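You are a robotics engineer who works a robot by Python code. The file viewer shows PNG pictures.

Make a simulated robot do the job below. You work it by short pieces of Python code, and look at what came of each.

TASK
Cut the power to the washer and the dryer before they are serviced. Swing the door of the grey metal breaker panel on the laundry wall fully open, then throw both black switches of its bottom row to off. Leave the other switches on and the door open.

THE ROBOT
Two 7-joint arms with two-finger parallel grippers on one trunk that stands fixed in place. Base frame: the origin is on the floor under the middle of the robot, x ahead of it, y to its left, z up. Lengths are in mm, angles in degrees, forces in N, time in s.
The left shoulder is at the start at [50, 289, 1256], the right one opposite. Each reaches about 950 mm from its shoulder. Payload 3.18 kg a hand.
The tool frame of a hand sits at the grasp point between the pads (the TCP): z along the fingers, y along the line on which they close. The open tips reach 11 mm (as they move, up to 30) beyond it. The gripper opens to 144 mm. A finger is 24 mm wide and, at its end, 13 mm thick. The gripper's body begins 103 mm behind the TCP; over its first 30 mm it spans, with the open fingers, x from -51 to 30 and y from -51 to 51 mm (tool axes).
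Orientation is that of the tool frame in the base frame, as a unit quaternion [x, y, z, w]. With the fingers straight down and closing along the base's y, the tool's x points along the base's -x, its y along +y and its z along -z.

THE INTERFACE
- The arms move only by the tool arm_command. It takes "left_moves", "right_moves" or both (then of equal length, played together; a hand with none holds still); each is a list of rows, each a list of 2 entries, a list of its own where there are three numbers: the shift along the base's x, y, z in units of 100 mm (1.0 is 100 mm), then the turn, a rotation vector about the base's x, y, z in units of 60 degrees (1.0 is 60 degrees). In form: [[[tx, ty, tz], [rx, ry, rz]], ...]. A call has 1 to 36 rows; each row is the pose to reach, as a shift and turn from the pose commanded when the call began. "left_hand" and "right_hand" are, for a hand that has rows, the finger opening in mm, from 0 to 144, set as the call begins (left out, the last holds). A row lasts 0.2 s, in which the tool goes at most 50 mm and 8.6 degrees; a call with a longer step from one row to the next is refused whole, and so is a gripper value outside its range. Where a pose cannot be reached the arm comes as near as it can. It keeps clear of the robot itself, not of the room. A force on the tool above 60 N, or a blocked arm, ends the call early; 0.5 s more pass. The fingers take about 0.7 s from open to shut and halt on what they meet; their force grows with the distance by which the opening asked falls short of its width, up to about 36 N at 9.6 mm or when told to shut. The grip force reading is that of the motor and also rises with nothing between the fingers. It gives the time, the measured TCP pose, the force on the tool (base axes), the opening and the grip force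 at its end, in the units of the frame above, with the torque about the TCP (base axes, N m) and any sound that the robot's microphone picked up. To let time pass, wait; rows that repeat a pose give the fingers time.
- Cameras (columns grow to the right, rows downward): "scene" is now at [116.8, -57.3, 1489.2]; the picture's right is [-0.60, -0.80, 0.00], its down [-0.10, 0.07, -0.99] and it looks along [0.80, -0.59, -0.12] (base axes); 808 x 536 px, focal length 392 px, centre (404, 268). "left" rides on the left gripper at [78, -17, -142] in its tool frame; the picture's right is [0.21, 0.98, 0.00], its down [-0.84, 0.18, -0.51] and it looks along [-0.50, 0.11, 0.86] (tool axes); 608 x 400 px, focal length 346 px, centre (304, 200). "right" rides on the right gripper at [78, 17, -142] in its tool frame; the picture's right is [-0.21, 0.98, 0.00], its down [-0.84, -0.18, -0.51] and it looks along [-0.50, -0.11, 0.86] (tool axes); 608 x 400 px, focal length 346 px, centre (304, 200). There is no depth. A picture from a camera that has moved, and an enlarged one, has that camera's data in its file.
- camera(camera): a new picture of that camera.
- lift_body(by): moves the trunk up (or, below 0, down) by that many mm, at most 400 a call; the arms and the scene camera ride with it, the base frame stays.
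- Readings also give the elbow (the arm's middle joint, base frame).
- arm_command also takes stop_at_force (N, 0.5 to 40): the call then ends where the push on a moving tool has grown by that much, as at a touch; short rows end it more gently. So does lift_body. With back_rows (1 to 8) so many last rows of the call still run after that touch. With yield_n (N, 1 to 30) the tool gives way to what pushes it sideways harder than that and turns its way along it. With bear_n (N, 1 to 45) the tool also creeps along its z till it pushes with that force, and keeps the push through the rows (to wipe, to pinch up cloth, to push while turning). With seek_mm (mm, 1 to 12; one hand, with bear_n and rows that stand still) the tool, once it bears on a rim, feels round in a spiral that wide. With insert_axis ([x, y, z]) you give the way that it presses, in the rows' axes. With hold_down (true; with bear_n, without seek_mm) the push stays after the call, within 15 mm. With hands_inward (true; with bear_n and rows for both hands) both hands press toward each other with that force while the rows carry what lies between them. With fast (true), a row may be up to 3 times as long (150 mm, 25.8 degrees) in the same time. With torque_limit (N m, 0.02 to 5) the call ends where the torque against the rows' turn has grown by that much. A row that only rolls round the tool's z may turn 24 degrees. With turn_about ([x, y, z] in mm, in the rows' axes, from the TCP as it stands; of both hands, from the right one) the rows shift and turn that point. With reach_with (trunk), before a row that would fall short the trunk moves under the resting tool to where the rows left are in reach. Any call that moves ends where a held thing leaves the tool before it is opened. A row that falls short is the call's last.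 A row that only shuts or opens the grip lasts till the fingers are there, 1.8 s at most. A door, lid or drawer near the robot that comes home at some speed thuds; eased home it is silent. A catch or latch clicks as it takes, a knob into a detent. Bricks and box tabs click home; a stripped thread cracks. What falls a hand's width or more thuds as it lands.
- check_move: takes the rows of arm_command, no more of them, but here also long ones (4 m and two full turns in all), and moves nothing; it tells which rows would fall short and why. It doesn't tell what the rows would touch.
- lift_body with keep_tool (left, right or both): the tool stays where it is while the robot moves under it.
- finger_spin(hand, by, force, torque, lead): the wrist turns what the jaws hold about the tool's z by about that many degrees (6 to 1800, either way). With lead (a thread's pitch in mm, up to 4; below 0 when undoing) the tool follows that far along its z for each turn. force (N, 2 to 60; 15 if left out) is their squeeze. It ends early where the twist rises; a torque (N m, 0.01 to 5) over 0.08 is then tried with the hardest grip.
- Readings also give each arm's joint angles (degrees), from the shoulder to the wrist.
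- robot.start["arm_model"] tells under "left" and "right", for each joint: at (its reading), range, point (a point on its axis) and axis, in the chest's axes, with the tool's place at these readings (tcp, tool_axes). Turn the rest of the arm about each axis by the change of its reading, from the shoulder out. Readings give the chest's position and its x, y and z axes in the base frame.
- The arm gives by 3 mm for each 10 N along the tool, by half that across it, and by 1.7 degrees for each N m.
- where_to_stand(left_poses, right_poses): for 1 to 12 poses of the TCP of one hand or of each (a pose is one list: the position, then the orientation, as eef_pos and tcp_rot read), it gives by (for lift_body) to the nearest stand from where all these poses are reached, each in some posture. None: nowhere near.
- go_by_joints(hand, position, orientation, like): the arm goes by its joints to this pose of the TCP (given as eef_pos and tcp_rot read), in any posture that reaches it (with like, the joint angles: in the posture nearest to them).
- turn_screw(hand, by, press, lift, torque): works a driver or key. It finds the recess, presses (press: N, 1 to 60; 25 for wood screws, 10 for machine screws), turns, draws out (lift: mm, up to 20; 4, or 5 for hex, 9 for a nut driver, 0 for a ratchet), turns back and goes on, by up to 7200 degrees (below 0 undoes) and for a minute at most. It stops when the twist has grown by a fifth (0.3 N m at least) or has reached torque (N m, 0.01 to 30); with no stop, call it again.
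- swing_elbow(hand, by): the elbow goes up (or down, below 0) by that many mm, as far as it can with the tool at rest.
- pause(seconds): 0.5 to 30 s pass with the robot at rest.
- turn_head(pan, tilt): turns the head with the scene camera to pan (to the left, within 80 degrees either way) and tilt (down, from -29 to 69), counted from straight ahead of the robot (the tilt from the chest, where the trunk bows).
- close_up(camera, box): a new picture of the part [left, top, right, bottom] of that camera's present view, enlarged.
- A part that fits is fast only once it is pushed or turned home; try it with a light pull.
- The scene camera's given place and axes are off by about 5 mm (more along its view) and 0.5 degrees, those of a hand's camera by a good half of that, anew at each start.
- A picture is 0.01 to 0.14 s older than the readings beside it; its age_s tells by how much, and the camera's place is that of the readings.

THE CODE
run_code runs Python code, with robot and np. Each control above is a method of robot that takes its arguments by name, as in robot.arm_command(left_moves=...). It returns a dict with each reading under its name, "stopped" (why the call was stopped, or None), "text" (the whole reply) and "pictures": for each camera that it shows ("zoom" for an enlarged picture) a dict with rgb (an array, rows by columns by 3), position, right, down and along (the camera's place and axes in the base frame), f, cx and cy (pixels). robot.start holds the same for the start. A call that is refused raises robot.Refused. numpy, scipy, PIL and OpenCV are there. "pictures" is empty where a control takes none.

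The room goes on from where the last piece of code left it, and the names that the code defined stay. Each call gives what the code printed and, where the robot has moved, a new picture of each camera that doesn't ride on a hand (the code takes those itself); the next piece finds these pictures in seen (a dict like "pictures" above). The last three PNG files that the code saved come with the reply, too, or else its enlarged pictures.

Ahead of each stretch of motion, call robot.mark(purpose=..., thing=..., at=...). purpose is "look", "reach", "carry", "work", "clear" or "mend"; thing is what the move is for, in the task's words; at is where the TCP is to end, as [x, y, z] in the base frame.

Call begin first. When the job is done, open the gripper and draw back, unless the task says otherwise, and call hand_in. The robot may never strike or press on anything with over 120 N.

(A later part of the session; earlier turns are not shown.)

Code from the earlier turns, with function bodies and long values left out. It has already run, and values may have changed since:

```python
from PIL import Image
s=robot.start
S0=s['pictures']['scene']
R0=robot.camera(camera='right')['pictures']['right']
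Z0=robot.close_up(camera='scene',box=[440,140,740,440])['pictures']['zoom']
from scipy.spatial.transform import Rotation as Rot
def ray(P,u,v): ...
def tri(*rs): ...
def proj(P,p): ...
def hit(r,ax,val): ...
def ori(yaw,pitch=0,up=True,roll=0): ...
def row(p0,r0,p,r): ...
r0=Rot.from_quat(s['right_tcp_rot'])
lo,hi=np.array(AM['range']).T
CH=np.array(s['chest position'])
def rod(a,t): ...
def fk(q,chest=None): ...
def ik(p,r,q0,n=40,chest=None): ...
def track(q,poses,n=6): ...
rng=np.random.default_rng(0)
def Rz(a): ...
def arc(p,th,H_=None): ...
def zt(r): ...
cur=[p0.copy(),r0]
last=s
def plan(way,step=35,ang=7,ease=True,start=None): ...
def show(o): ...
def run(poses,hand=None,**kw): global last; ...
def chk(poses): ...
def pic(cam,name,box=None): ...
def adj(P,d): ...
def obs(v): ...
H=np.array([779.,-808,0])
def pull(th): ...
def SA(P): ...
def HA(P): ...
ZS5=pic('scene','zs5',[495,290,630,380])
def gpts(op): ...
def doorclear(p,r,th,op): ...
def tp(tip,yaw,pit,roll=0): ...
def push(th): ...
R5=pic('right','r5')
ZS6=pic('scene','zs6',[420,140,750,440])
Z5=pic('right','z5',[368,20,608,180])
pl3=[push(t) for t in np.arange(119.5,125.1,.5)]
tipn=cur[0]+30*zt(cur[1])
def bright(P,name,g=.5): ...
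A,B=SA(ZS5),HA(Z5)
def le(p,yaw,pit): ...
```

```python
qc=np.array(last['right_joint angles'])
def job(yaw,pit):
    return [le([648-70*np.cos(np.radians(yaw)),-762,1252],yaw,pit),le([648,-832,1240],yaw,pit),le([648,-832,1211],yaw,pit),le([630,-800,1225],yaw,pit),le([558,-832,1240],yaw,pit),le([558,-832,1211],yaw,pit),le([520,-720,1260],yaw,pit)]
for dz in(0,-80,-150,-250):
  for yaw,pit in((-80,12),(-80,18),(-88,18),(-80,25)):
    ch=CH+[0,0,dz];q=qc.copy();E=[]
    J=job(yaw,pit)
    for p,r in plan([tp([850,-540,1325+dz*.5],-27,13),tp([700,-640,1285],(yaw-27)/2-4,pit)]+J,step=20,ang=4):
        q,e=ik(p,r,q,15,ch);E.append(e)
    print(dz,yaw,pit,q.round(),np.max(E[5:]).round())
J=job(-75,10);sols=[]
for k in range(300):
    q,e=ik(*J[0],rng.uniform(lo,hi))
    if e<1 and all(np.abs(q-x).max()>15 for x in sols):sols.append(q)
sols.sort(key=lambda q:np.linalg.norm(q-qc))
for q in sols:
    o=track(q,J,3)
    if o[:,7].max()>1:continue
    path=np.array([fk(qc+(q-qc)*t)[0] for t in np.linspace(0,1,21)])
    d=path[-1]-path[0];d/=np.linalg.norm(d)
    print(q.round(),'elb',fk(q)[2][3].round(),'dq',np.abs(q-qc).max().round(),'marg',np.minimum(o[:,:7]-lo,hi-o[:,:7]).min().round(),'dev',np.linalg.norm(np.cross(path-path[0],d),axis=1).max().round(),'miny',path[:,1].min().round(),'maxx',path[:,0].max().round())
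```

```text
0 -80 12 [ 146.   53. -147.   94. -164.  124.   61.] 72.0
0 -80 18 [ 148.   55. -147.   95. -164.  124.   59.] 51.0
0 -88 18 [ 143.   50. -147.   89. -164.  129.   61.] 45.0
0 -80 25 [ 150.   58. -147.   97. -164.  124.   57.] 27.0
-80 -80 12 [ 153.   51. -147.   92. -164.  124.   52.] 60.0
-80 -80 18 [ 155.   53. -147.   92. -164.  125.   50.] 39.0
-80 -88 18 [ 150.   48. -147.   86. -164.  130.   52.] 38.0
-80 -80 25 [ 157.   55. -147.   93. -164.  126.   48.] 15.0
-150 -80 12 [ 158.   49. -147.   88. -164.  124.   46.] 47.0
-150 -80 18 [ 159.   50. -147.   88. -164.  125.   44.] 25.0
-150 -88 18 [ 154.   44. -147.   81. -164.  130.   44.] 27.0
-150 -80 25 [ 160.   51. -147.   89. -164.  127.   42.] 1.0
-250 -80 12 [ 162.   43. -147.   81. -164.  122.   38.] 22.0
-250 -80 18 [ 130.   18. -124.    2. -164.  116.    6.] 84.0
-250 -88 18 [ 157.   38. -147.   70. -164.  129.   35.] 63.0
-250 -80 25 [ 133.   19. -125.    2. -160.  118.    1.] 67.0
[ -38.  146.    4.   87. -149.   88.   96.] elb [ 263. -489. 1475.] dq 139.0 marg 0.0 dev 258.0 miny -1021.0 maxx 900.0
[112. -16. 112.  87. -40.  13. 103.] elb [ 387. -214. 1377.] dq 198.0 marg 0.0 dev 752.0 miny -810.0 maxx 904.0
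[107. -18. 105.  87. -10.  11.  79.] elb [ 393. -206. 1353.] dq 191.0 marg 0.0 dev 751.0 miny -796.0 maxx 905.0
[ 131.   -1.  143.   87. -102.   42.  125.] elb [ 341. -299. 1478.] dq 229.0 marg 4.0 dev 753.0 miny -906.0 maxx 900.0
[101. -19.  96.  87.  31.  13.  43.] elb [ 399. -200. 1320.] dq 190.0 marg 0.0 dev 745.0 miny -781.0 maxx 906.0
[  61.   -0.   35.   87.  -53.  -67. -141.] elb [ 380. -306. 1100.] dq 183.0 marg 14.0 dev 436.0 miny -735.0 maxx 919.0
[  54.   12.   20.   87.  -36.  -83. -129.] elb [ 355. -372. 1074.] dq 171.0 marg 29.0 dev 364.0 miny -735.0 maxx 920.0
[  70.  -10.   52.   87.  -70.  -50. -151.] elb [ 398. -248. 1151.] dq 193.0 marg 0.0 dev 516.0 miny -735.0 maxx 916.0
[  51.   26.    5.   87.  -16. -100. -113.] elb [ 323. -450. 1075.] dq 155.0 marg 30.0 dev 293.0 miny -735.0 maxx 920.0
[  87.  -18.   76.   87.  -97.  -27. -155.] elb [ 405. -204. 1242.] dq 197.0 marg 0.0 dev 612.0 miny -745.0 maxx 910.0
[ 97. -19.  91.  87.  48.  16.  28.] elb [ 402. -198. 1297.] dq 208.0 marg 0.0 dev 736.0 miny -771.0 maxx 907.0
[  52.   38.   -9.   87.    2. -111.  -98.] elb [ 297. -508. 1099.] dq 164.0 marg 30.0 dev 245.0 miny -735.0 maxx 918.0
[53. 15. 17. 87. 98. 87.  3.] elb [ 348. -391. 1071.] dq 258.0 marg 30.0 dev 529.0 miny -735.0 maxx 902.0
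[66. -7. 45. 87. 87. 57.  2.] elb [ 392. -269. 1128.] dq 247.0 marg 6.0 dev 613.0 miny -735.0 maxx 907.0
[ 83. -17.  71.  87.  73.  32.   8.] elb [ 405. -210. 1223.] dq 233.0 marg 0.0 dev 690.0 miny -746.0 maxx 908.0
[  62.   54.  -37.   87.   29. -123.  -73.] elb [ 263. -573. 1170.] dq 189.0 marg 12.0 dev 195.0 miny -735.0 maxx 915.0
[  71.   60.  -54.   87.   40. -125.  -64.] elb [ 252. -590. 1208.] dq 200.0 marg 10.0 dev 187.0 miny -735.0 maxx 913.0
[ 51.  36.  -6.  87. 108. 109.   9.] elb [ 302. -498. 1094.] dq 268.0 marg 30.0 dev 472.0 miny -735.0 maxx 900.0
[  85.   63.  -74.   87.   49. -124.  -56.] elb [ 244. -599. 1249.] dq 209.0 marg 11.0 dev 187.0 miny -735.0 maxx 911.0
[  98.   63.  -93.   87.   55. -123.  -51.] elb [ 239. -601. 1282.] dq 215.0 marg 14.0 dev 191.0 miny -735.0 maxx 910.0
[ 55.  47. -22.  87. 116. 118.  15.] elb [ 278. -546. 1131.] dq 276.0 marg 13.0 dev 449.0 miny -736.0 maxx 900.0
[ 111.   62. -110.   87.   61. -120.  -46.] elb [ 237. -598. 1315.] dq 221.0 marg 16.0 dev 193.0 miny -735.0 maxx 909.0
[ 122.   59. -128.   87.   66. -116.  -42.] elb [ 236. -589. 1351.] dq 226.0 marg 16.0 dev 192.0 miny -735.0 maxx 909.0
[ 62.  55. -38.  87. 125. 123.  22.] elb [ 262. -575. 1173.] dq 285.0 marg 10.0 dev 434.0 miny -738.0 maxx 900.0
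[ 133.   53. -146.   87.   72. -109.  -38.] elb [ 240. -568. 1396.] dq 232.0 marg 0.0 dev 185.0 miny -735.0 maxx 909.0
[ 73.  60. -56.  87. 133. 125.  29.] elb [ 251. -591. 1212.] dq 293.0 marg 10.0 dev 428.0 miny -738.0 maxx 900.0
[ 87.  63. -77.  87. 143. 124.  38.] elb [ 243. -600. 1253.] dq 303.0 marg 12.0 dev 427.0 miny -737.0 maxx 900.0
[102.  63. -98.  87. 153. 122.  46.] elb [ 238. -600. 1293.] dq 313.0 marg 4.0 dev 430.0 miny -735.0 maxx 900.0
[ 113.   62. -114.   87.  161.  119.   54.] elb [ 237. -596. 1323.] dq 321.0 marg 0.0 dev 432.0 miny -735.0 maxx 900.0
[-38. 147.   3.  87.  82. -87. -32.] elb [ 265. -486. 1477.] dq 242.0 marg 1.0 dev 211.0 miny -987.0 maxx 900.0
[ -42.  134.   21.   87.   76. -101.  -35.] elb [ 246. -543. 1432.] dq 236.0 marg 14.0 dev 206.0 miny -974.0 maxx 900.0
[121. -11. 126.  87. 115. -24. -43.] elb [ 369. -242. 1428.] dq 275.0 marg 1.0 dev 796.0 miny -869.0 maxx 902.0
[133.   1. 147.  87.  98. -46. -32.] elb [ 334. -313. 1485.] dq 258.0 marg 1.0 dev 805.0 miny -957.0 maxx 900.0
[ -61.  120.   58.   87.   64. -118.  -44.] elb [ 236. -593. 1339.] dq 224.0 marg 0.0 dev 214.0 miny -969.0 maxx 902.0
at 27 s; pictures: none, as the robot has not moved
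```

```python
def job2(yaw,pit):
    return [le([558-70/np.tan(np.radians(-yaw)),-762,1255],yaw,pit),le([558,-832,1240],yaw,pit),le([558,-832,1210],yaw,pit),le([600,-822,1232],yaw,pit),le([648,-832,1240],yaw,pit),le([648,-832,1210],yaw,pit),le([600,-720,1260],yaw,pit)]
J=job2(-78,15)
for wx in(640,600,560,520):
  for wy in(-580,-640):
    for wyaw,wp in((-22,20),(-22,30),(-35,25),(-35,35)):
        way=[tp([850,-535,1338],-22,15),tp([wx,wy,1335],wyaw,wp),J[0]]
        pl=plan(way,step=42,ang=7.5)
        t=robot.check_move(right_moves=[row(cur[0],cur[1],*a) for a in pl+J[1:]])['text']
        print(wx,wy,wyaw,wp,len(pl),t[:130])
```

```text
640 -580 -22 20 17 right hand would fall short: row 11, 12, 13, 14, 15, 16, 17, 18, 19, 20, 21, 22, 23 (row 11: joint 3, 5 at its end (1 is at the sh
640 -580 -22 30 17 right hand would fall short: row 12, 13, 14, 15, 16, 17, 18, 19, 20, 21, 22, 23 (row 12: joint 3, 5 at its end (1 is at the should
640 -580 -35 25 15 right hand would fall short: row 11, 12, 13, 14, 15, 16, 17, 18, 19, 20, 21 (row 11: joint 3, 5 at its end (1 is at the shoulder);
640 -580 -35 35 15 right hand would fall short: row 12, 13, 14, 15, 16, 17, 18, 19, 20, 21 (row 12: joint 3, 5 at its end (1 is at the shoulder); sho
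640 -640 -22 20 17 right hand would fall short: row 11, 12, 13, 14, 15, 16, 17, 18, 19, 20, 21, 22, 23 (row 11: joint 5 at its end (1 is at the shoul
640 -640 -22 30 17 right hand would fall short: row 13, 14, 15, 16, 17, 18, 19, 20, 21, 22, 23 (row 13: joint 3, 5 at its end (1 is at the shoulder);
640 -640 -35 25 15 right hand would fall short: row 11, 12, 13, 14, 15, 16, 17, 18, 19, 20, 21 (row 11: joint 3, 5 at its end (1 is at the shoulder);
640 -640 -35 35 16 right hand would fall short: row 12, 13, 14, 15, 16, 17, 18, 19, 20, 21, 22 (row 12: joint 3, 5 at its end (1 is at the shoulder);
600 -580 -22 20 17 right hand would fall short: row 11, 12, 13, 14, 15, 16, 17, 18, 19, 20, 21, 22, 23 (row 11: joint 1, 3, 5 at its end (1 is at the
600 -580 -22 30 18 right hand would fall short: row 13, 14, 15, 16, 17, 18, 19, 20, 21, 22, 23, 24 (row 13: joint 3, 5 at its end (1 is at the should
600 -580 -35 25 16 right hand would fall short: row 12, 13, 14, 15, 16, 17, 18, 19, 20, 21, 22 (row 12: joint 3, 5 at its end (1 is at the shoulder);
600 -580 -35 35 16 right hand would fall short: row 13, 14, 15, 16, 17, 18, 19, 20, 21, 22 (row 13: joint 3, 5 at its end (1 is at the shoulder); sho
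600 -640 -22 20 18 right hand would fall short: row 12, 13, 14, 15, 16, 17, 18, 19, 20, 21, 22, 23, 24 (row 12: joint 5 at its end (1 is at the shoul
600 -640 -22 30 18 right hand would fall short: row 13, 14, 15, 16, 17, 18, 19, 20, 21, 22, 23, 24 (row 13: joint 1, 3, 5 at its end (1 is at the sho
600 -640 -35 25 16 right hand would fall short: row 11, 12, 13, 14, 15, 16, 17, 18, 19, 20, 21, 22 (row 11: joint 3, 5 at its end (1 is at the should
600 -640 -35 35 17 right hand would fall short: row 13, 14, 15, 16, 17, 18, 19, 20, 21, 22, 23 (row 13: joint 3, 5 at its end (1 is at the shoulder);
560 -580 -22 20 18 right hand would fall short: row 11, 12, 13, 14, 15, 16, 17, 18, 19, 20, 21, 22, 23, 24 (row 11: joint 5 at its end (1 is at the s
560 -580 -22 30 19 right hand would fall short: row 14, 15, 16, 17, 18, 19, 20, 21, 22, 23, 24, 25 (row 14: joint 1, 3, 5 at its end (1 is at the sho
560 -580 -35 25 17 right hand would fall short: row 12, 13, 14, 15, 16, 17, 18, 19, 20, 21, 22, 23 (row 12: joint 3, 5 at its end (1 is at the should
560 -580 -35 35 17 right hand would fall short: row 13, 14, 15, 16, 17, 18, 19, 20, 21, 22, 23 (row 13: joint 3, 5 at its end (1 is at the shoulder);
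560 -640 -22 20 19 every row is in reach
560 -640 -22 30 19 right hand would fall short: row 14, 15, 16, 17, 18, 19, 20, 21, 22, 23, 24, 25 (row 14: joint 1, 5 at its end (1 is at the should
560 -640 -35 25 17 right hand would fall short: row 12, 13, 14, 15, 16, 17, 18, 19, 20, 21, 22, 23 (row 12: joint 1, 5 at its end (1 is at the should
560 -640 -35 35 17 right hand would fall short: row 13, 14, 15, 16, 17, 18, 19, 20, 21, 22, 23 (row 13: joint 3, 5 at its end (1 is at the shoulder);
520 -580 -22 20 19 right hand would fall short: row 12 (row 12: joint 5 at its end (1 is at the shoulder); short by 5.0 mm and 3.0 degrees; another p
520 -580 -22 30 20 right hand would fall short: row 13, 14, 15, 16, 17, 18, 19, 20, 21, 22, 23, 24, 25, 26 (row 13: joint 5 at its end (1 is at the s
520 -580 -35 25 18 right hand would fall short: row 12, 13, 14, 15, 16, 17, 18, 19, 20, 21, 22, 23, 24 (row 12: joint 1, 5 at its end (1 is at the sh
520 -580 -35 35 18 right hand would fall short: row 14, 15, 16, 17, 18, 19, 20, 21, 22, 23, 24 (row 14: joint 1, 3, 5 at its end (1 is at the shoulde
520 -640 -22 20 20 right hand would fall short: row 14 (row 14: joint 5 at its end (1 is at the shoulder); short by 13.0 mm and 6.0 degrees; another 
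520 -640 -22 30 20 right hand would fall short: row 14 (row 14: joint 5 at its end (1 is at the shoulder); short by 11.0 mm and 5.0 degrees; another 
520 -640 -35 25 18 right hand would fall short: row 12 (row 12: joint 5 at its end (1 is at the shoulder); short by 16.0 mm and 7.0 degrees; another 
520 -640 -35 35 18 right hand would fall short: row 13, 14, 15, 16, 17, 18, 19, 20, 21, 22, 23, 24 (row 13: joint 1, 5 at its end (1 is at the should
at 27 s; pictures: scene
```

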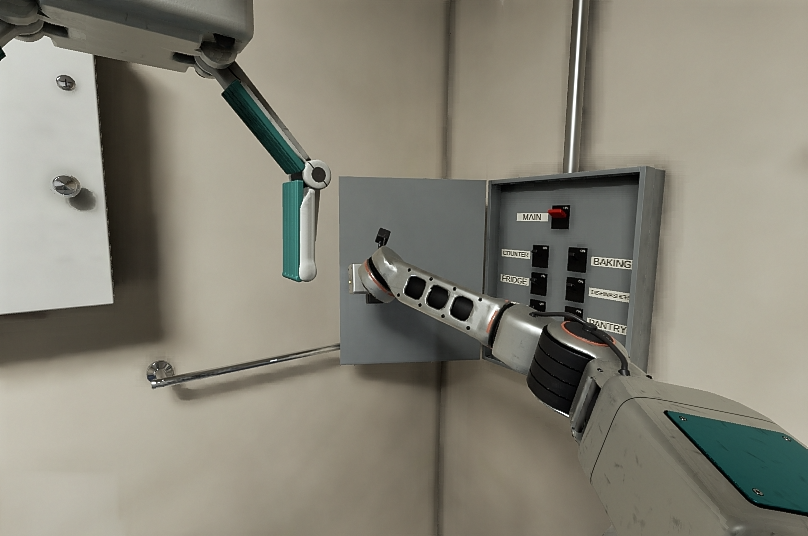

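```python
def allclear(q):
    p,T,P,A=fk(q);r=Rot.from_matrix(T);W=r.apply(gpts(0))+p
    return doorclear(p,r,120,0)[0],(W[:,1].min()+804).round()
best=[]
for st in([tp([870,-515,1340],-20,12)],[tp([860,-515,1345],-14,6)],[tp([850,-540,1340],-20,10)]):
  q1=qc.copy()
  for p,r in plan(st,step=15,ang=3):q1,e=ik(p,r,q1)
  for tx,yaw,back in((648,-75,80),(648,-65,110),(648,-55,140),(558,-70,90)):
    goal=le([tx-back/np.tan(np.radians(75)),-832+back,1258],yaw,10)
    for like in([52,38,-9,87,2,-111,-98],[62,54,-37,87,29,-123,-73],[71,60,-54,87,40,-125,-64],[85,63,-74,87,49,-124,-56]):
        q,e=ik(*goal,np.array(like,float))
        Q=[q1+(q-q1)*t for t in np.linspace(0,1,21)];path=np.array([fk(x)[0] for x in Q])
        d=path[-1]-path[0];L=np.linalg.norm(d);d/=L;u=np.clip((path-path[0])@d,0,L)
        dev=np.linalg.norm(path-path[0]-u[:,None]*d,axis=1).max()
        dev2=np.linalg.norm(path-path[0]-np.linspace(0,L,21)[:,None]*d,axis=1).max()
        print(st[0][0].round(),tx,yaw,q.round(),'dev',dev.round(),dev2.round(),'clear',np.min([allclear(x) for x in Q],axis=0))
```

```text
[ 842. -505. 1346.] 648 -75 [  52.   37.   -9.   88.    2. -113.  -98.] dev 303.0 390.0 clear [63. 44.]
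[ 842. -505. 1346.] 648 -75 [  62.   54.  -36.   88.   30. -125.  -73.] dev 232.0 320.0 clear [63. 44.]
[ 842. -505. 1346.] 648 -75 [  71.   59.  -53.   88.   41. -128.  -63.] dev 211.0 301.0 clear [63. 45.]
[ 842. -505. 1346.] 648 -75 [  85.   63.  -73.   88.   51. -128.  -55.] dev 198.0 291.0 clear [63. 45.]
[ 842. -505. 1346.] 648 -65 [  45.   39.   -4.  101.   10. -112. -103.] dev 319.0 390.0 clear [63. 73.]
[ 842. -505. 1346.] 648 -65 [  56.   60.  -33.  101.   36. -123.  -75.] dev 234.0 307.0 clear [63. 73.]
[ 842. -505. 1346.] 648 -65 [  68.   66.  -52.  101.   45. -123.  -65.] dev 215.0 289.0 clear [63. 73.]
[ 842. -505. 1346.] 648 -65 [  85.   69.  -73.  101.   51. -122.  -58.] dev 208.0 285.0 clear [63. 73.]
[ 842. -505. 1346.] 648 -55 [  38.   41.    1.  112.   19. -111. -108.] dev 330.0 386.0 clear [ 63. 101.]
[ 842. -505. 1346.] 648 -55 [  50.   68.  -31.  112.   42. -116.  -76.] dev 228.0 285.0 clear [ 63. 101.]
[ 842. -505. 1346.] 648 -55 [  66.   74.  -52.  112.   47. -115.  -68.] dev 215.0 273.0 clear [ 63. 101.]
[ 842. -505. 1346.] 648 -55 [  85.   76.  -74.  112.   50. -113.  -63.] dev 215.0 274.0 clear [ 63. 101.]
[ 842. -505. 1346.] 558 -70 [  36.   40.    5.  113.   13. -121. -104.] dev 339.0 404.0 clear [63. 54.]
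[ 842. -505. 1346.] 558 -70 [  43.   68.  -21.  113.   46. -135.  -66.] dev 228.0 296.0 clear [63. 54.]
[ 842. -505. 1346.] 558 -70 [  60.   76.  -46.  113.   56. -135.  -55.] dev 209.0 278.0 clear [63. 54.]
[ 842. -505. 1346.] 558 -70 [  81.   79.  -70.  113.   60. -133.  -50.] dev 213.0 281.0 clear [63. 54.]
[ 831. -508. 1348.] 648 -75 [  52.   37.   -9.   88.    2. -113.  -98.] dev 358.0 444.0 clear [71.5 44. ]
[ 831. -508. 1348.] 648 -75 [  62.   54.  -36.   88.   30. -125.  -73.] dev 261.0 350.0 clear [71.5 44. ]
[ 831. -508. 1348.] 648 -75 [  71.   59.  -53.   88.   41. -128.  -63.] dev 228.0 317.0 clear [71.5 45. ]
[ 831. -508. 1348.] 648 -75 [  85.   63.  -73.   88.   51. -128.  -55.] dev 202.0 293.0 clear [71.5 45. ]
[ 831. -508. 1348.] 648 -65 [  45.   39.   -4.  101.   10. -112. -103.] dev 373.0 444.0 clear [71.5 73. ]
[ 831. -508. 1348.] 648 -65 [  56.   60.  -33.  101.   36. -123.  -75.] dev 262.0 333.0 clear [71.5 73. ]
[ 831. -508. 1348.] 648 -65 [  68.   66.  -52.  101.   45. -123.  -65.] dev 230.0 301.0 clear [71.5 73. ]
[ 831. -508. 1348.] 648 -65 [  85.   69.  -73.  101.   51. -122.  -58.] dev 209.0 282.0 clear [71.5 73. ]
[ 831. -508. 1348.] 648 -55 [  38.   41.    1.  112.   19. -111. -108.] dev 384.0 439.0 clear [ 71.5 101. ]
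[ 831. -508. 1348.] 648 -55 [  50.   68.  -31.  112.   42. -116.  -76.] dev 254.0 309.0 clear [ 71.5 101. ]
[ 831. -508. 1348.] 648 -55 [  66.   74.  -52.  112.   47. -115.  -68.] dev 227.0 282.0 clear [ 71.5 101. ]
[ 831. -508. 1348.] 648 -55 [  85.   76.  -74.  112.   50. -113.  -63.] dev 213.0 269.0 clear [ 71.5 101. ]
[ 831. -508. 1348.] 558 -70 [  36.   40.    5.  113.   13. -121. -104.] dev 395.0 461.0 clear [71.5 54. ]
[ 831. -508. 1348.] 558 -70 [  43.   68.  -21.  113.   46. -135.  -66.] dev 259.0 325.0 clear [71.5 54. ]
[ 831. -508. 1348.] 558 -70 [  60.   76.  -46.  113.   56. -135.  -55.] dev 223.0 290.0 clear [71.5 54. ]
[ 831. -508. 1348.] 558 -70 [  81.   79.  -70.  113.   60. -133.  -50.] dev 210.0 278.0 clear [71.5 54. ]
[ 822. -530. 1345.] 648 -75 [  52.   37.   -9.   88.    2. -113.  -98.] dev 332.0 412.0 clear [68.2 44. ]
[ 822. -530. 1345.] 648 -75 [  62.   54.  -36.   88.   30. -125.  -73.] dev 251.0 334.0 clear [68.2 44. ]
[ 822. -530. 1345.] 648 -75 [  71.   59.  -53.   88.   41. -128.  -63.] dev 225.0 309.0 clear [68.2 45. ]
[ 822. -530. 1345.] 648 -75 [  85.   63.  -73.   88.   51. -128.  -55.] dev 207.0 293.0 clear [68.2 45. ]
[ 822. -530. 1345.] 648 -65 [  45.   39.   -4.  101.   10. -112. -103.] dev 348.0 414.0 clear [68.2 73. ]
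[ 822. -530. 1345.] 648 -65 [  56.   60.  -33.  101.   36. -123.  -75.] dev 253.0 320.0 clear [68.2 73. ]
[ 822. -530. 1345.] 648 -65 [  68.   66.  -52.  101.   45. -123.  -65.] dev 229.0 297.0 clear [68.2 73. ]
[ 822. -530. 1345.] 648 -65 [  85.   69.  -73.  101.   51. -122.  -58.] dev 216.0 286.0 clear [68.2 73. ]
[ 822. -530. 1345.] 648 -55 [  38.   41.    1.  112.   19. -111. -108.] dev 360.0 410.0 clear [ 68.2 101. ]
[ 822. -530. 1345.] 648 -55 [  50.   68.  -31.  112.   42. -116.  -76.] dev 247.0 298.0 clear [ 68.2 101. ]
[ 822. -530. 1345.] 648 -55 [  66.   74.  -52.  112.   47. -115.  -68.] dev 227.0 280.0 clear [ 68.2 101. ]
[ 822. -530. 1345.] 648 -55 [  85.   76.  -74.  112.   50. -113.  -63.] dev 221.0 275.0 clear [ 68.2 101. ]
[ 822. -530. 1345.] 558 -70 [  36.   40.    5.  113.   13. -121. -104.] dev 369.0 429.0 clear [68.2 54. ]
[ 822. -530. 1345.] 558 -70 [  43.   68.  -21.  113.   46. -135.  -66.] dev 248.0 311.0 clear [68.2 54. ]
[ 822. -530. 1345.] 558 -70 [  60.   76.  -46.  113.   56. -135.  -55.] dev 221.0 286.0 clear [68.2 54. ]
[ 822. -530. 1345.] 558 -70 [  81.   79.  -70.  113.   60. -133.  -50.] dev 217.0 282.0 clear [68.2 54. ]
at 27 s; pictures: none, as the robot has not moved
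```

```python
for pit in(26,30,34,38,42):
  for yaw in(-55,-65,-75,-85):
    q=qc.copy();E=[];Qs=[]
    J=job(yaw,pit)[:-1]
    pl=plan([tp([850,-540,1325],-27,17),tp([720,-640,1290],(yaw-27)/2-4,pit-3),J[0]],step=40,ang=7)
    for p,r in pl+J[1:]:
        q,e=ik(p,r,q,30);E.append(e);Qs.append(q)
    t=robot.check_move(right_moves=[row(cur[0],cur[1],*a) for a in pl+J[1:]])['text']
    print(pit,yaw,Qs[-4].round(),q.round(),np.max(E).round(),len(pl),t[:120])
```

```text
26 -55 [ 135.   70. -137.   80. -157.   73.   56.] [ 158.   85. -147.   95. -164.   85.   42.] 12.0 12 right hand would fall short: row 16, 17 (row 16: joint 3, 5 at its end (1 is at the shoulder); short by 18.0 mm and 0.0 
26 -65 [ 129.   63. -135.   75. -159.   83.   60.] [ 150.   75. -147.   91. -164.   92.   53.] 14.0 12 right hand would fall short: row 16, 17 (row 16: joint 3, 5 at its end (1 is at the shoulder); short by 26.0 mm and 0.0 
26 -75 [ 123.   57. -131.   66. -161.   92.   61.] [ 144.   67. -147.   86. -164.   99.   60.] 10.0 12 right hand would fall short: row 16, 17 (row 16: joint 3, 5 at its end (1 is at the shoulder); short by 12.0 mm and 1.0 
26 -85 [ 116.   49. -128.   53. -160.   99.   60.] [ 138.   60. -147.   80. -164.  106.   65.] 0.0 12 every row is in reach
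30 -55 [ 125.   71. -120.   77. -156.   78.   46.] [ 152.   86. -139.   95. -164.   88.   39.] 0.0 12 every row is in reach
30 -65 [ 124.   64. -124.   71. -158.   86.   52.] [ 152.   76. -147.   92. -164.   93.   51.] 0.0 12 every row is in reach
30 -75 [ 119.   57. -123.   63. -160.   94.   55.] [ 143.   69. -144.   86. -164.  101.   57.] 0.0 12 every row is in reach
30 -85 [ 114.   49. -121.   50. -160.  100.   54.] [ 135.   62. -140.   78. -164.  108.   59.] 0.0 13 every row is in reach
34 -55 [ 115.   71. -105.   73. -156.   83.   37.] [ 123.   85. -107.   91. -162.   92.   32.] 0.0 12 every row is in reach
34 -65 [ 119.   64. -114.   67. -158.   89.   45.] [ 139.   78. -129.   88. -164.   97.   43.] 0.0 12 every row is in reach
34 -75 [ 116.   57. -116.   59. -159.   95.   48.] [ 137.   70. -133.   83. -164.  104.   50.] 0.0 12 every row is in reach
34 -85 [ 112.   48. -115.   45. -160.  101.   49.] [ 132.   64. -132.   75. -164.  110.   53.] 0.0 13 every row is in reach
38 -55 [ 112.   69.  -99.   68. -154.   86.   31.] [ 120.   84. -101.   87. -159.   94.   28.] 0.0 12 every row is in reach
38 -65 [ 114.   63. -105.   63. -157.   92.   38.] [ 126.   78. -112.   84. -164.  101.   36.] 0.0 12 every row is in reach
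38 -75 [ 113.   56. -109.   54. -159.   97.   42.] [ 130.   71. -122.   79. -164.  106.   43.] 0.0 13 every row is in reach
38 -85 [ 110.   47. -109.   39. -160.  101.   44.] [ 128.   64. -125.   71. -164.  112.   48.] 0.0 13 every row is in reach
42 -55 [ 113.   66.  -98.   62. -150.   88.   25.] [ 120.   81. -101.   83. -156.   97.   23.] 0.0 12 every row is in reach
42 -65 [ 112.   61. -100.   57. -155.   94.   32.] [ 121.   77. -104.   80. -162.  104.   30.] 0.0 13 every row is in reach
42 -75 [ 111.   54. -102.   48. -159.   99.   36.] [ 125.   71. -113.   75. -164.  109.   38.] 0.0 13 every row is in reach
42 -85 [ 109.   45. -104.   32. -158.  101.   38.] [ 124.   64. -117.   67. -164.  114.   43.] 0.0 13 every row is in reach
at 27 s; pictures: scene
```

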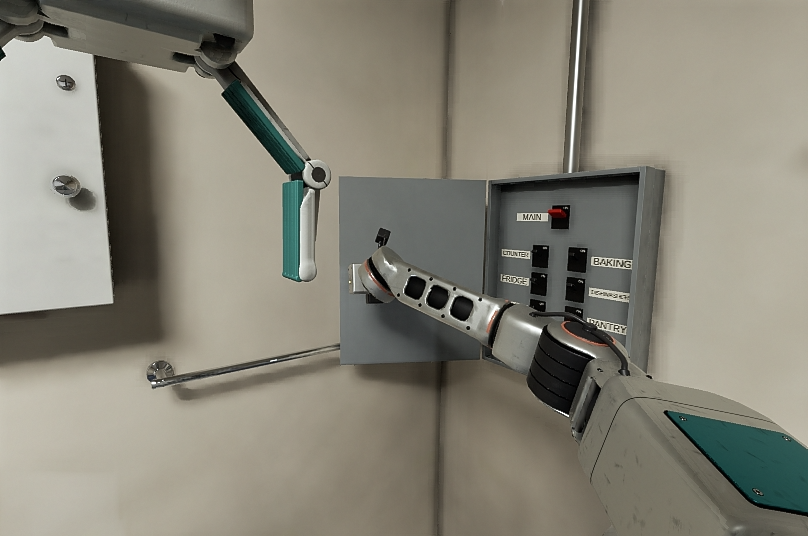

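```python
YW,PI=-86,28
way=[tp([860,-530,1335],-24,15),tp([730,-640,1300],-58,25),le([645,-792,1250],YW,PI)]
pl=plan(way,step=40,ang=7)
rest=[le([648,-832,1238],YW,PI),le([648,-828,1208],YW,PI),le([635,-808,1226],YW,PI),le([575,-812,1245],YW,PI),le([558,-832,1238],YW,PI),le([558,-828,1205],YW,PI),le([550,-720,1290],YW,PI+4)]
t=robot.check_move(right_moves=[row(cur[0],cur[1],*a) for a in pl+rest])['text'];print(t)
print([float(doorclear(p,r,120,0)[0]) for p,r in pl])
if t.startswith('every'):
    robot.mark(purpose='reach',thing='washer switch',at=list(map(float,rest[0][0])))
    o=run(pl)
    R9=pic('right','r9');Z9=pic('right','z9',[220,40,490,220]);bright(Z9,'z9')
    ZS9=pic('scene','zs9',[480,270,645,380]);bright(ZS9,'zs9')
```

```text
every row is in reach
[20.1, 49.2, 76.4, 93.6, 103.4, 109.1, 113.0, 117.0, 118.8, 117.9, 114.3, 115.8, 118.3]
time: 30.6
right_eef_pos: [642.7, -774.7, 1273.2]
right_tcp_rot: [0.626, -0.585, 0.376, 0.353]
right_ft_force: [0.3, -0.2, 0.2]
right_moment: [-0.01, -0.02, -0.01]
right_opening: 0.0
right_grasp_force: 26.8
right_joint angles: [120.3, 46.3, -127.7, 54.8, -161.3, 107.3, 54.5]
right_elbow: [290.8, -533.2, 1373.6]
right joints allow a turn about the tool's z of: [120.0, -230.0]
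chest position: [29.9, 0.1, 1256.9]
head pan, tilt: [-36.7, 7.0]
at 31 s; pictures: scene, r9.png, z9.png, zs9.png
```

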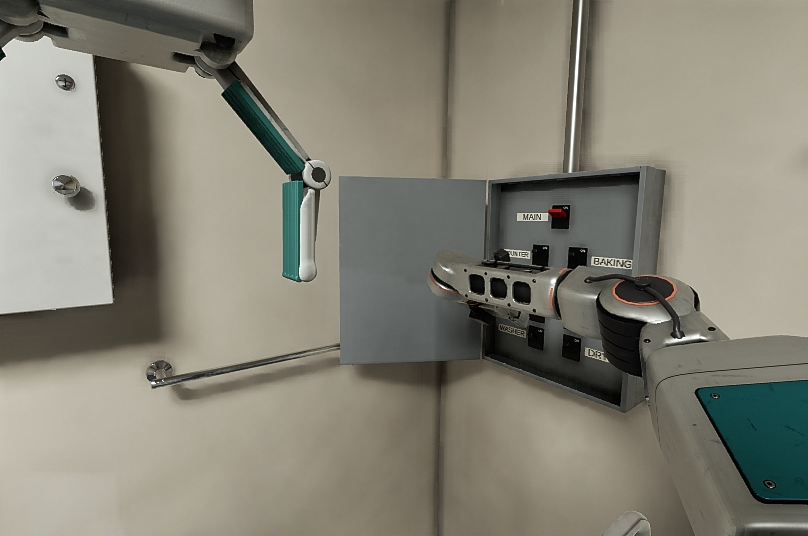

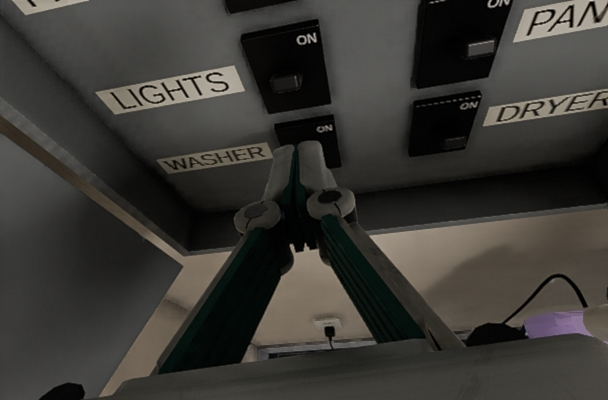

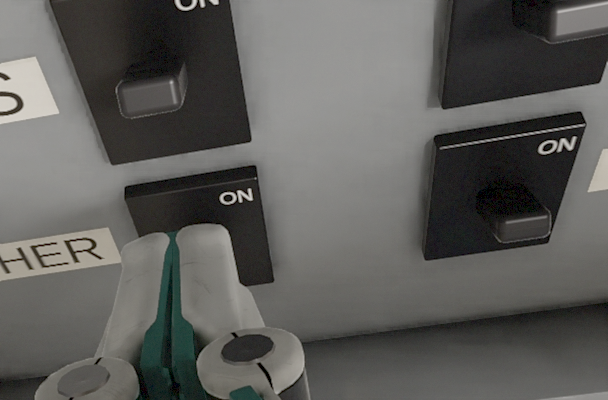

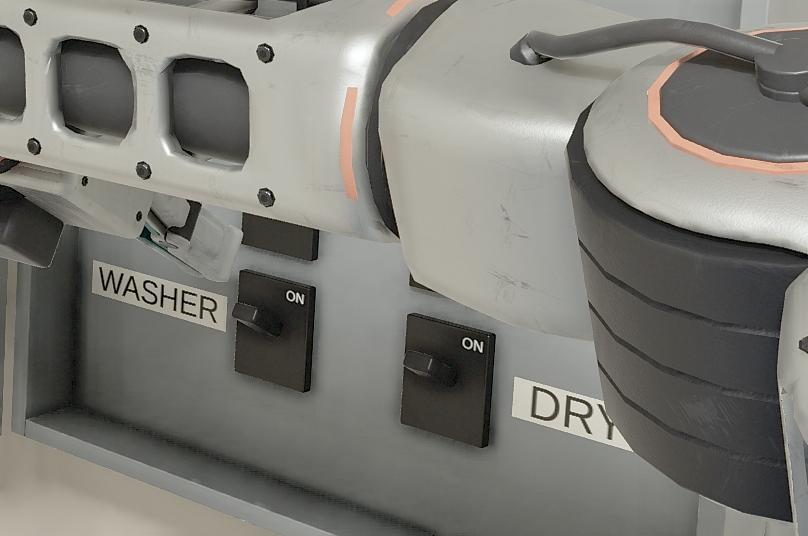

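```python
C=HA(Z9);D=SA(ZS9)
for n,a,b,c in[('W ON',(271,243),(429,152),(236,197)),('D tip',(420,319),(517,299),(523,229)),('L tip',(218,99),(398,9),(149,98)),('W tl',(204,210),(382,100),(124,198)),('D tl',(409,264),(552,219),(438,149)),('D bl',(400,396),(497,324),(425,260))]:
    print(n,tri(ray(A,*a),ray(B,*b),ray(C,*c)),tri(ray(B,*b),ray(C,*c))[0])
pm=np.array(last['right_eef_pos']);rm=Rot.from_quat(last['right_tcp_rot'])
for v in([12,13,30],[-12,13,30],[12,-13,30],[-12,-13,30],[12,0,30]):
    w=pm+rm.apply(v);print(v,w,proj(D,w),proj(C,w))
print(proj(D,[647.9,-823.5,1228.2]),proj(D,[634.39,-844.58,1234.81]))
ZS10=pic('scene','zs10',[495,303,562,348]);bright(ZS10,'zs10',.7)
```

```text
W ON (array([ 632.24, -842.06, 1236.17]), [0.9013076533477595, 0.7589680728535458, 0.3743858073512159]) [ 631.83 -842.28 1236.31]
D tip (array([ 556.02, -820.53, 1229.99]), [0.8250975769707454, 0.9749855272916134, 0.4040727311653378]) [ 555.68 -820.73 1230.19]
L tip (array([ 644.81, -820.72, 1293.64]), [0.7856572319001521, 0.5844695744301251, 0.23240281619602024]) [ 644.69 -821.34 1293.23]
W tl (array([ 664.43, -843.19, 1241.85]), [0.6687696981048583, 0.5613048313077176, 0.3314592488025489]) [ 664.06 -843.26 1242.03]
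D tl (array([ 574.89, -843.21, 1241.78]), [0.784834283989785, 0.9826234347497181, 0.4361954960395786]) [ 574.57 -843.46 1241.89]
D bl (array([ 575.2 , -843.41, 1191.41]), [1.2514555276161885, 1.5104478814012126, 0.7603562954353653]) [ 574.68 -842.82 1192.97]
[12, 13, 30] [ 631.86 -807.62 1269.79] [257.41 238.85] [226.68 208.36]
[-12, 13, 30] [ 631.07 -796.41 1248.58] [241.88 287.44] [244.95 299.26]
[12, -13, 30] [ 657.8  -805.89 1269.74] [208.33 228.12] [118.23 230.86]
[-12, -13, 30] [ 657.01 -794.69 1248.53] [192.89 275.6 ] [142.93 319.09]
[12, 0, 30] [ 644.83 -806.76 1269.76] [232.6  233.43] [172.04 219.69]
[244.39 311.82] [295.91 297.85]
at 31 s; pictures: zs10.png
```

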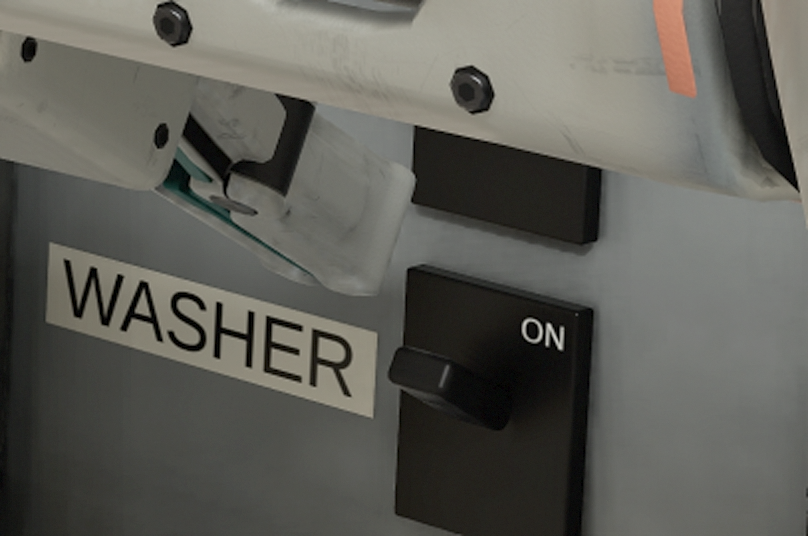

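```python
E=SA(ZS10)
for a,b in(((409,175),(223,228)),((413,173),(226,225))):
    w,e=tri(ray(E,*a),ray(C,*b));print(w,e,rm.inv().apply(w-pm))
print('ON',tri(ray(E,543,335),ray(C,236,197)))
print('W tl',tri(ray(E,408,270),ray(C,124,198)))
# side view of fingers earlier
p5=np.array([491.2,-589.5,1345.6]);r5=Rot.from_quat([0.816,-0.07,0.571,0.051])
for uv in((267,298),(272,324)):
    a,d=ray(SA(ZS6),*uv);print(hit((r5.inv().apply(a-p5),r5.inv().apply(d)),1,-21))
pz=np.array(s['right_eef_pos'])
for uv,y in(((453,200),-72),((490,202),-72)):
    a,d=ray(SA(Z0),*uv);print('right pad',hit((r0.inv().apply(a-pz),r0.inv().apply(d)),1,y))
pl_=np.array(s['left_eef_pos']);rl=Rot.from_quat(s['left_tcp_rot'])
print([proj(SA(S0),pl_+rl.apply(v)) for v in([12,-72,11],[-12,-72,11],[12,-85,11])])
```

```text
[ 633.03 -797.18 1274.41] [0.7296584430663036, 0.7296584430660025] [11.25 11.14 18.7 ]
[ 632.29 -797.4  1274.94] [0.7686837413081643, 0.7686837413080873] [11.8 11.9 18.6]
ON (array([ 632.18, -841.5 , 1236.05]), [0.4789269134867618, 0.47892691348647676])
W tl (array([ 664.47, -842.89, 1241.48]), [0.4765855324952595, 0.476585532495111])
[ 13.57 -21.    26.96]
[-10.76 -21.    27.16]
right pad [-13.09 -72.    10.09]
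right pad [ 10.84 -72.     9.72]
[array([292.64, 285.4 ]), array([277.94, 279.9 ]), array([314.28, 283.28])]
at 31 s; pictures: none, as the robot has not moved
```

```python
o=robot.camera(camera='right');print(o.keys());print(o['text'])
def tcp_of(P):
    Mc=np.c_[[-0.21,0.98,0],[-0.84,-0.18,-0.51],[-0.5,-0.11,0.86]]
    Mc=r0.inv().as_matrix()@np.c_[R0['right'],R0['down'],R0['along']]
    r=Rot.from_matrix(np.c_[P['right'],P['down'],P['along']]@np.linalg.inv(Mc))
    return P['position']-r.apply([78,17,-142]),r
for P in(R9,Z9,o['pictures']['right']):
    p,r=tcp_of(P);print(p,r.as_quat())
print(cur[0],cur[1].as_quat())
p,r=tcp_of(Z9)
for a,b in(((409,175),(223,228)),((413,173),(226,225))):
    w,e=tri(ray(E,*a),ray(C,*b));print(w,e,r.inv().apply(w-p))
p5,r5=tcp_of(R5);print(p5)
for uv in((267,298),(272,324)):
    a,d=ray(SA(ZS6),*uv);print(hit((r5.inv().apply(a-p5),r5.inv().apply(d)),1,-21))
```

```text
dict_keys(['stopped', 'text', 'taken', 'pictures'])
taken
[ 642.62 -773.72 1272.12] [ 0.62 -0.59  0.38  0.35]
[ 642.62 -773.72 1272.12] [ 0.62 -0.59  0.38  0.35]
[ 642.62 -773.72 1272.12] [ 0.62 -0.59  0.38  0.35]
[ 643.55 -771.2  1274.68] [ 0.63 -0.58  0.38  0.35]
[ 633.03 -797.18 1274.41] [0.7296584430663036, 0.7296584430660025] [12.63 11.1  19.1 ]
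[ 632.29 -797.4  1274.94] [0.7686837413081643, 0.7686837413080873] [13.18 11.85 19.  ]
[ 491.91 -589.64 1345.9 ]
[ 12.88 -21.    26.49]
[-11.46 -21.    26.52]
at 31 s; pictures: none, as the robot has not moved
```

```python
LE=np.array([-12,0,22.])
def le(p,yaw=YW,pit=PI):
    r=ori(yaw,pit);return (np.array(p,float)-r.apply(LE),r)
def edge(P):
    p,r=tcp_of(P);return p+r.apply(LE)
a=le([646,-828,1240])
robot.mark(purpose='reach',thing='washer switch',at=list(map(float,a[0])))
o=run(plan([a],step=14))
Z11=pic('right','z11',[220,60,400,180]);bright(Z11,'z11',.6);print(edge(Z11))
ZS11=pic('scene','zs11',[500,308,567,353]);bright(ZS11,'zs11',.6)
```

```text
time: 32.1
right_eef_pos: [646.0, -815.0, 1260.0]
right_tcp_rot: [0.626, -0.585, 0.376, 0.353]
right_ft_force: [-0.3, 0.5, 0.0]
right_moment: [-0.01, 0.0, 0.0]
right_opening: 0.0
right_grasp_force: 27.1
right_joint angles: [116.1, 46.7, -124.9, 47.0, -159.4, 99.9, 54.0]
right_elbow: [297.6, -537.5, 1357.7]
right joints allow a turn about the tool's z of: [120.0, -230.0]
chest position: [28.3, 0.5, 1256.8]
head pan, tilt: [-36.7, 7.0]
[ 646.92 -828.01 1238.83]
at 32 s; pictures: scene, z11.png, zs11.png
```

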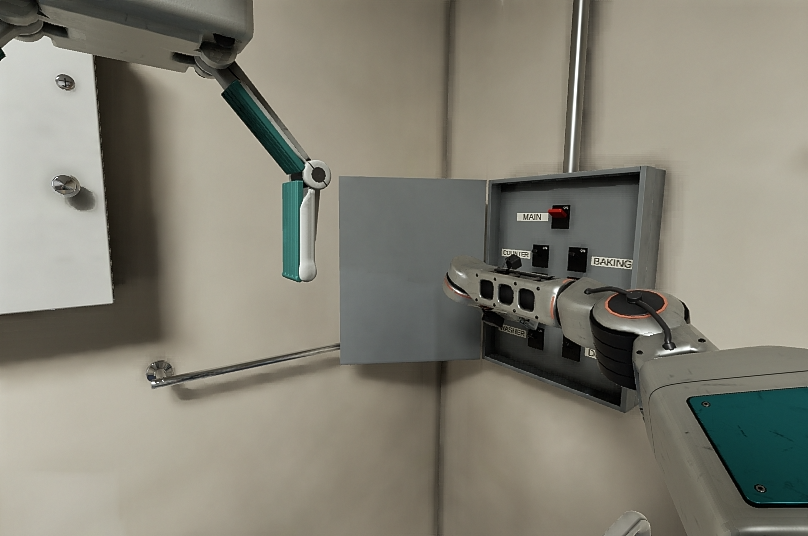

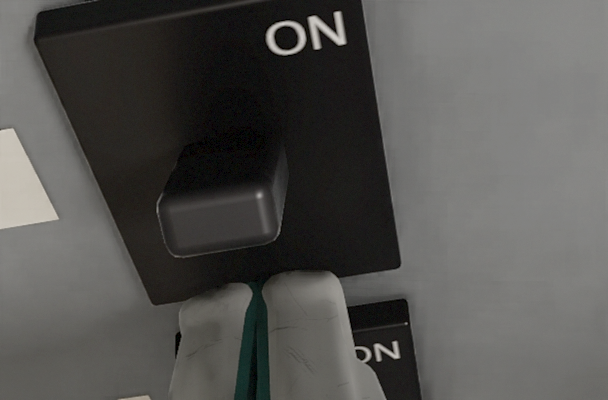

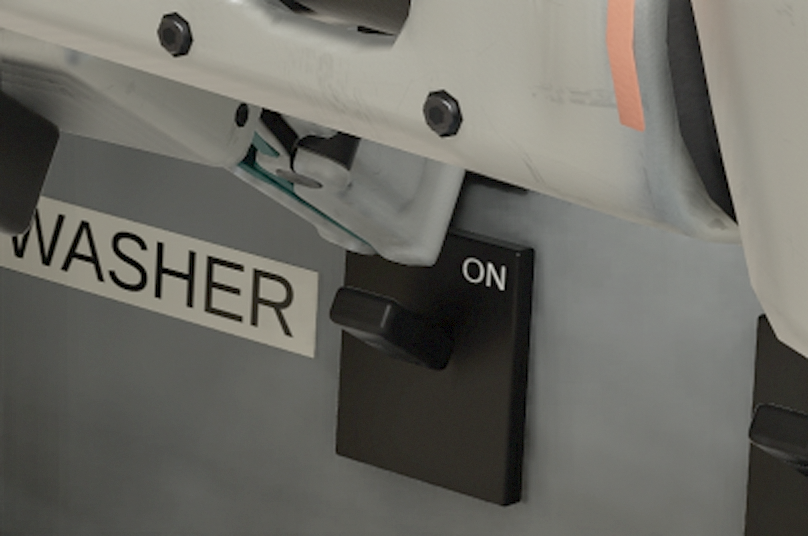

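```python
def stroke(x):return [le([x,y,z]) for y,z in((-829,1236),(-829.5,1232),(-829.5,1228),(-829,1224),(-828.5,1220),(-828.5,1216.5),(-828.5,1213.5),(-828.5,1212))]
pl=stroke(645.5)
robot.mark(purpose='work',thing='washer switch',at=list(map(float,pl[-1][0])))
o=run(pl,stop_at_force=20)
Z12=pic('right','z12',[220,80,400,200]);bright(Z12,'z12',.6);print(edge(Z12))
ZS12=pic('scene','zs12',[500,312,567,357]);bright(ZS12,'zs12',.6)
```

```text
time: 34.0
right_eef_pos: [645.4, -813.5, 1234.2]
right_tcp_rot: [0.624, -0.584, 0.378, 0.355]
right_ft_force: [0.0, -0.3, 4.6]
right_moment: [-0.08, -0.01, 0.0]
right_opening: 0.0
right_grasp_force: 27.5
right_joint angles: [114.2, 48.0, -124.8, 49.4, -160.2, 99.3, 57.3]
right_elbow: [296.1, -540.6, 1350.3]
right joints allow a turn about the tool's z of: [110.0, -230.0]
chest position: [27.9, 0.9, 1256.9]
head pan, tilt: [-36.7, 7.0]
heard: click
[ 646.48 -828.59 1213.48]
at 34 s; pictures: scene, z12.png, zs12.png
```

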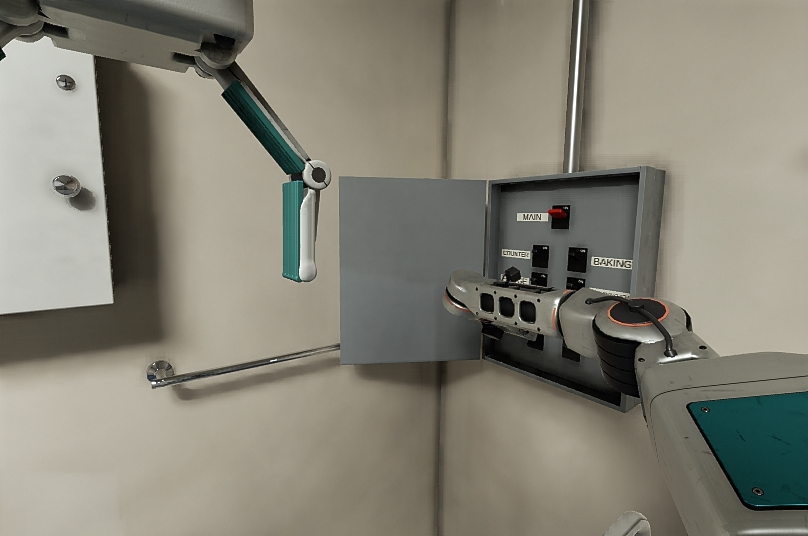

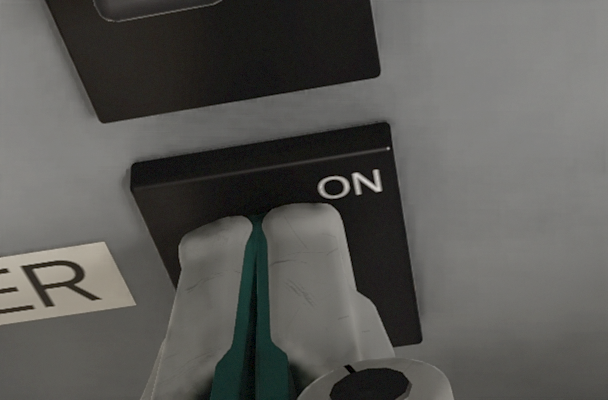

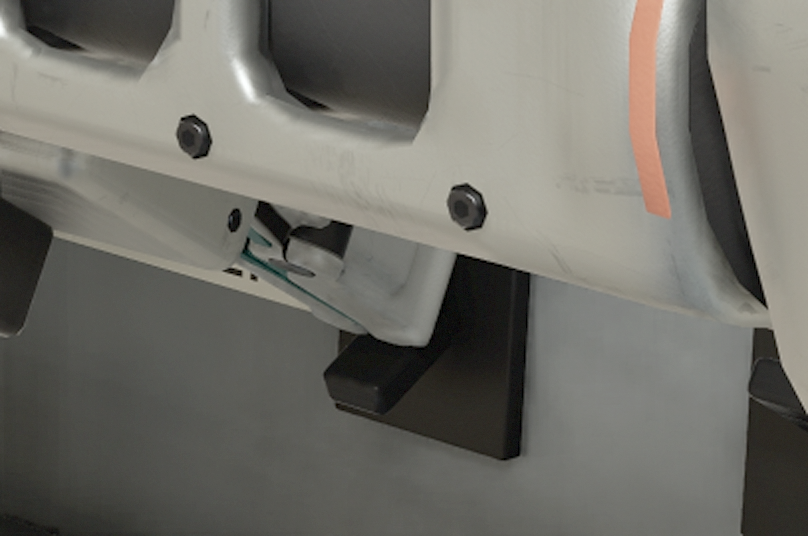

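```python
way=[le([636,-819,1228]),le([596,-816,1243]),le([556,-828,1240])]
pl=plan(way,step=20)
t=robot.check_move(right_moves=[row(cur[0],cur[1],*a) for a in pl+stroke(555.5)])['text'];print(t)
if t.startswith('every'):
    robot.mark(purpose='reach',thing='dryer switch',at=list(map(float,way[-1][0])))
    o=run(pl)
    Z13=pic('right','z13',[100,40,400,240]);bright(Z13,'z13',.6);print(edge(Z13))
    ZS13=pic('scene','zs13',[505,305,605,372]);bright(ZS13,'zs13',.6)
```

```text
every row is in reach
time: 35.9
right_eef_pos: [555.5, -813.7, 1257.3]
right_tcp_rot: [0.625, -0.585, 0.376, 0.353]
right_ft_force: [0.2, -0.7, 0.4]
right_moment: [-0.01, -0.01, -0.01]
right_opening: 0.0
right_grasp_force: 27.4
right_joint angles: [136.4, 60.4, -141.1, 76.4, -165.1, 109.6, 58.1]
right_elbow: [206.5, -595.1, 1381.6]
right joints allow a turn about the tool's z of: [110.0, -230.0]
chest position: [28.4, 0.4, 1256.8]
head pan, tilt: [-36.7, 7.0]
[ 557.71 -828.14 1236.99]
at 36 s; pictures: scene, z13.png, zs13.png
```

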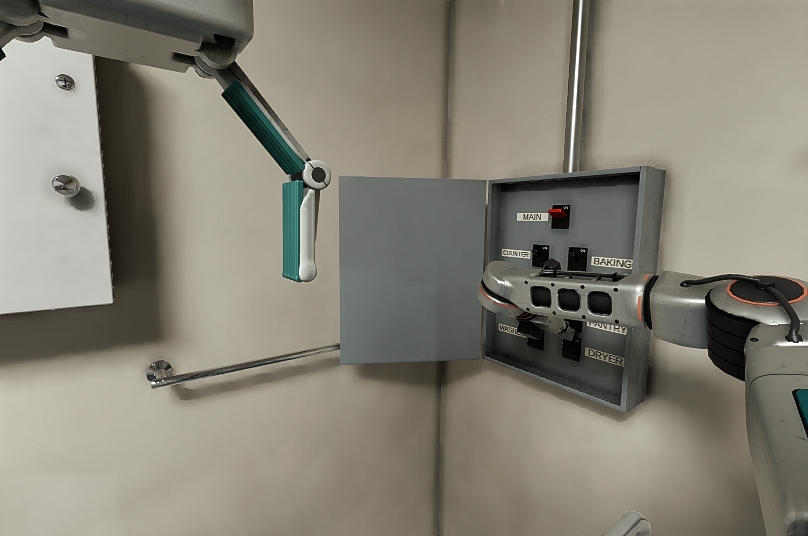

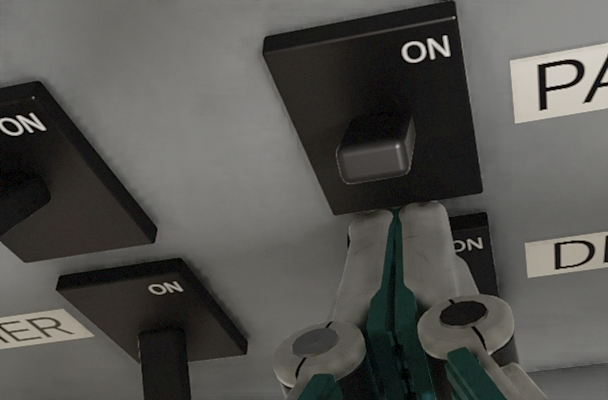

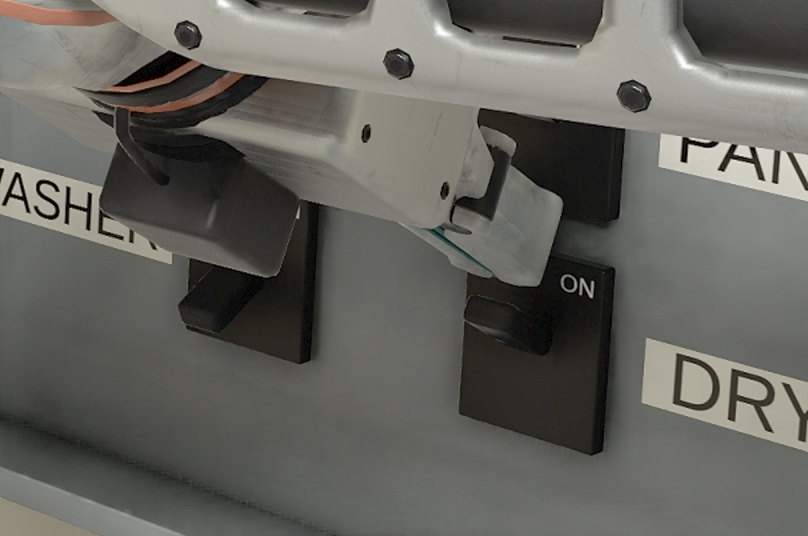

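```python
pl=stroke(555.5)[:-1]+[le([555.5,-828.5,1213])]
robot.mark(purpose='work',thing='dryer switch',at=list(map(float,pl[-1][0])))
o=run(pl,stop_at_force=20)
Z14=pic('right','z14',[100,60,400,260]);bright(Z14,'z14',.6);print(edge(Z14))
ZS14=pic('scene','zs14',[505,305,605,372]);bright(ZS14,'zs14',.6)
for end in([le([556,-800,1232],-85,30),le([560,-660,1300],-70,38)],[le([556,-800,1232],-85,30),le([600,-640,1290],-62,34)],[le([556,-800,1232],-85,30),le([620,-600,1290],-55,32)]):
    chk(plan(end,step=35))
```

```text
time: 37.7
right_eef_pos: [554.9, -814.1, 1235.4]
right_tcp_rot: [0.625, -0.585, 0.378, 0.354]
right_ft_force: [0.4, -0.1, 2.8]
right_moment: [-0.04, 0.02, 0.01]
right_opening: 0.0
right_grasp_force: 27.6
right_joint angles: [134.7, 61.2, -142.0, 77.7, -165.2, 108.3, 61.6]
right_elbow: [205.0, -599.4, 1372.9]
right joints allow a turn about the tool's z of: [110.0, -230.0]
chest position: [28.0, 0.9, 1256.8]
head pan, tilt: [-36.7, 7.0]
heard: click
[ 557.76 -828.45 1213.07]
7 every row is in reach
8 every row is in reach
9 every row is in reach
at 38 s; pictures: scene, z14.png, zs14.png
```

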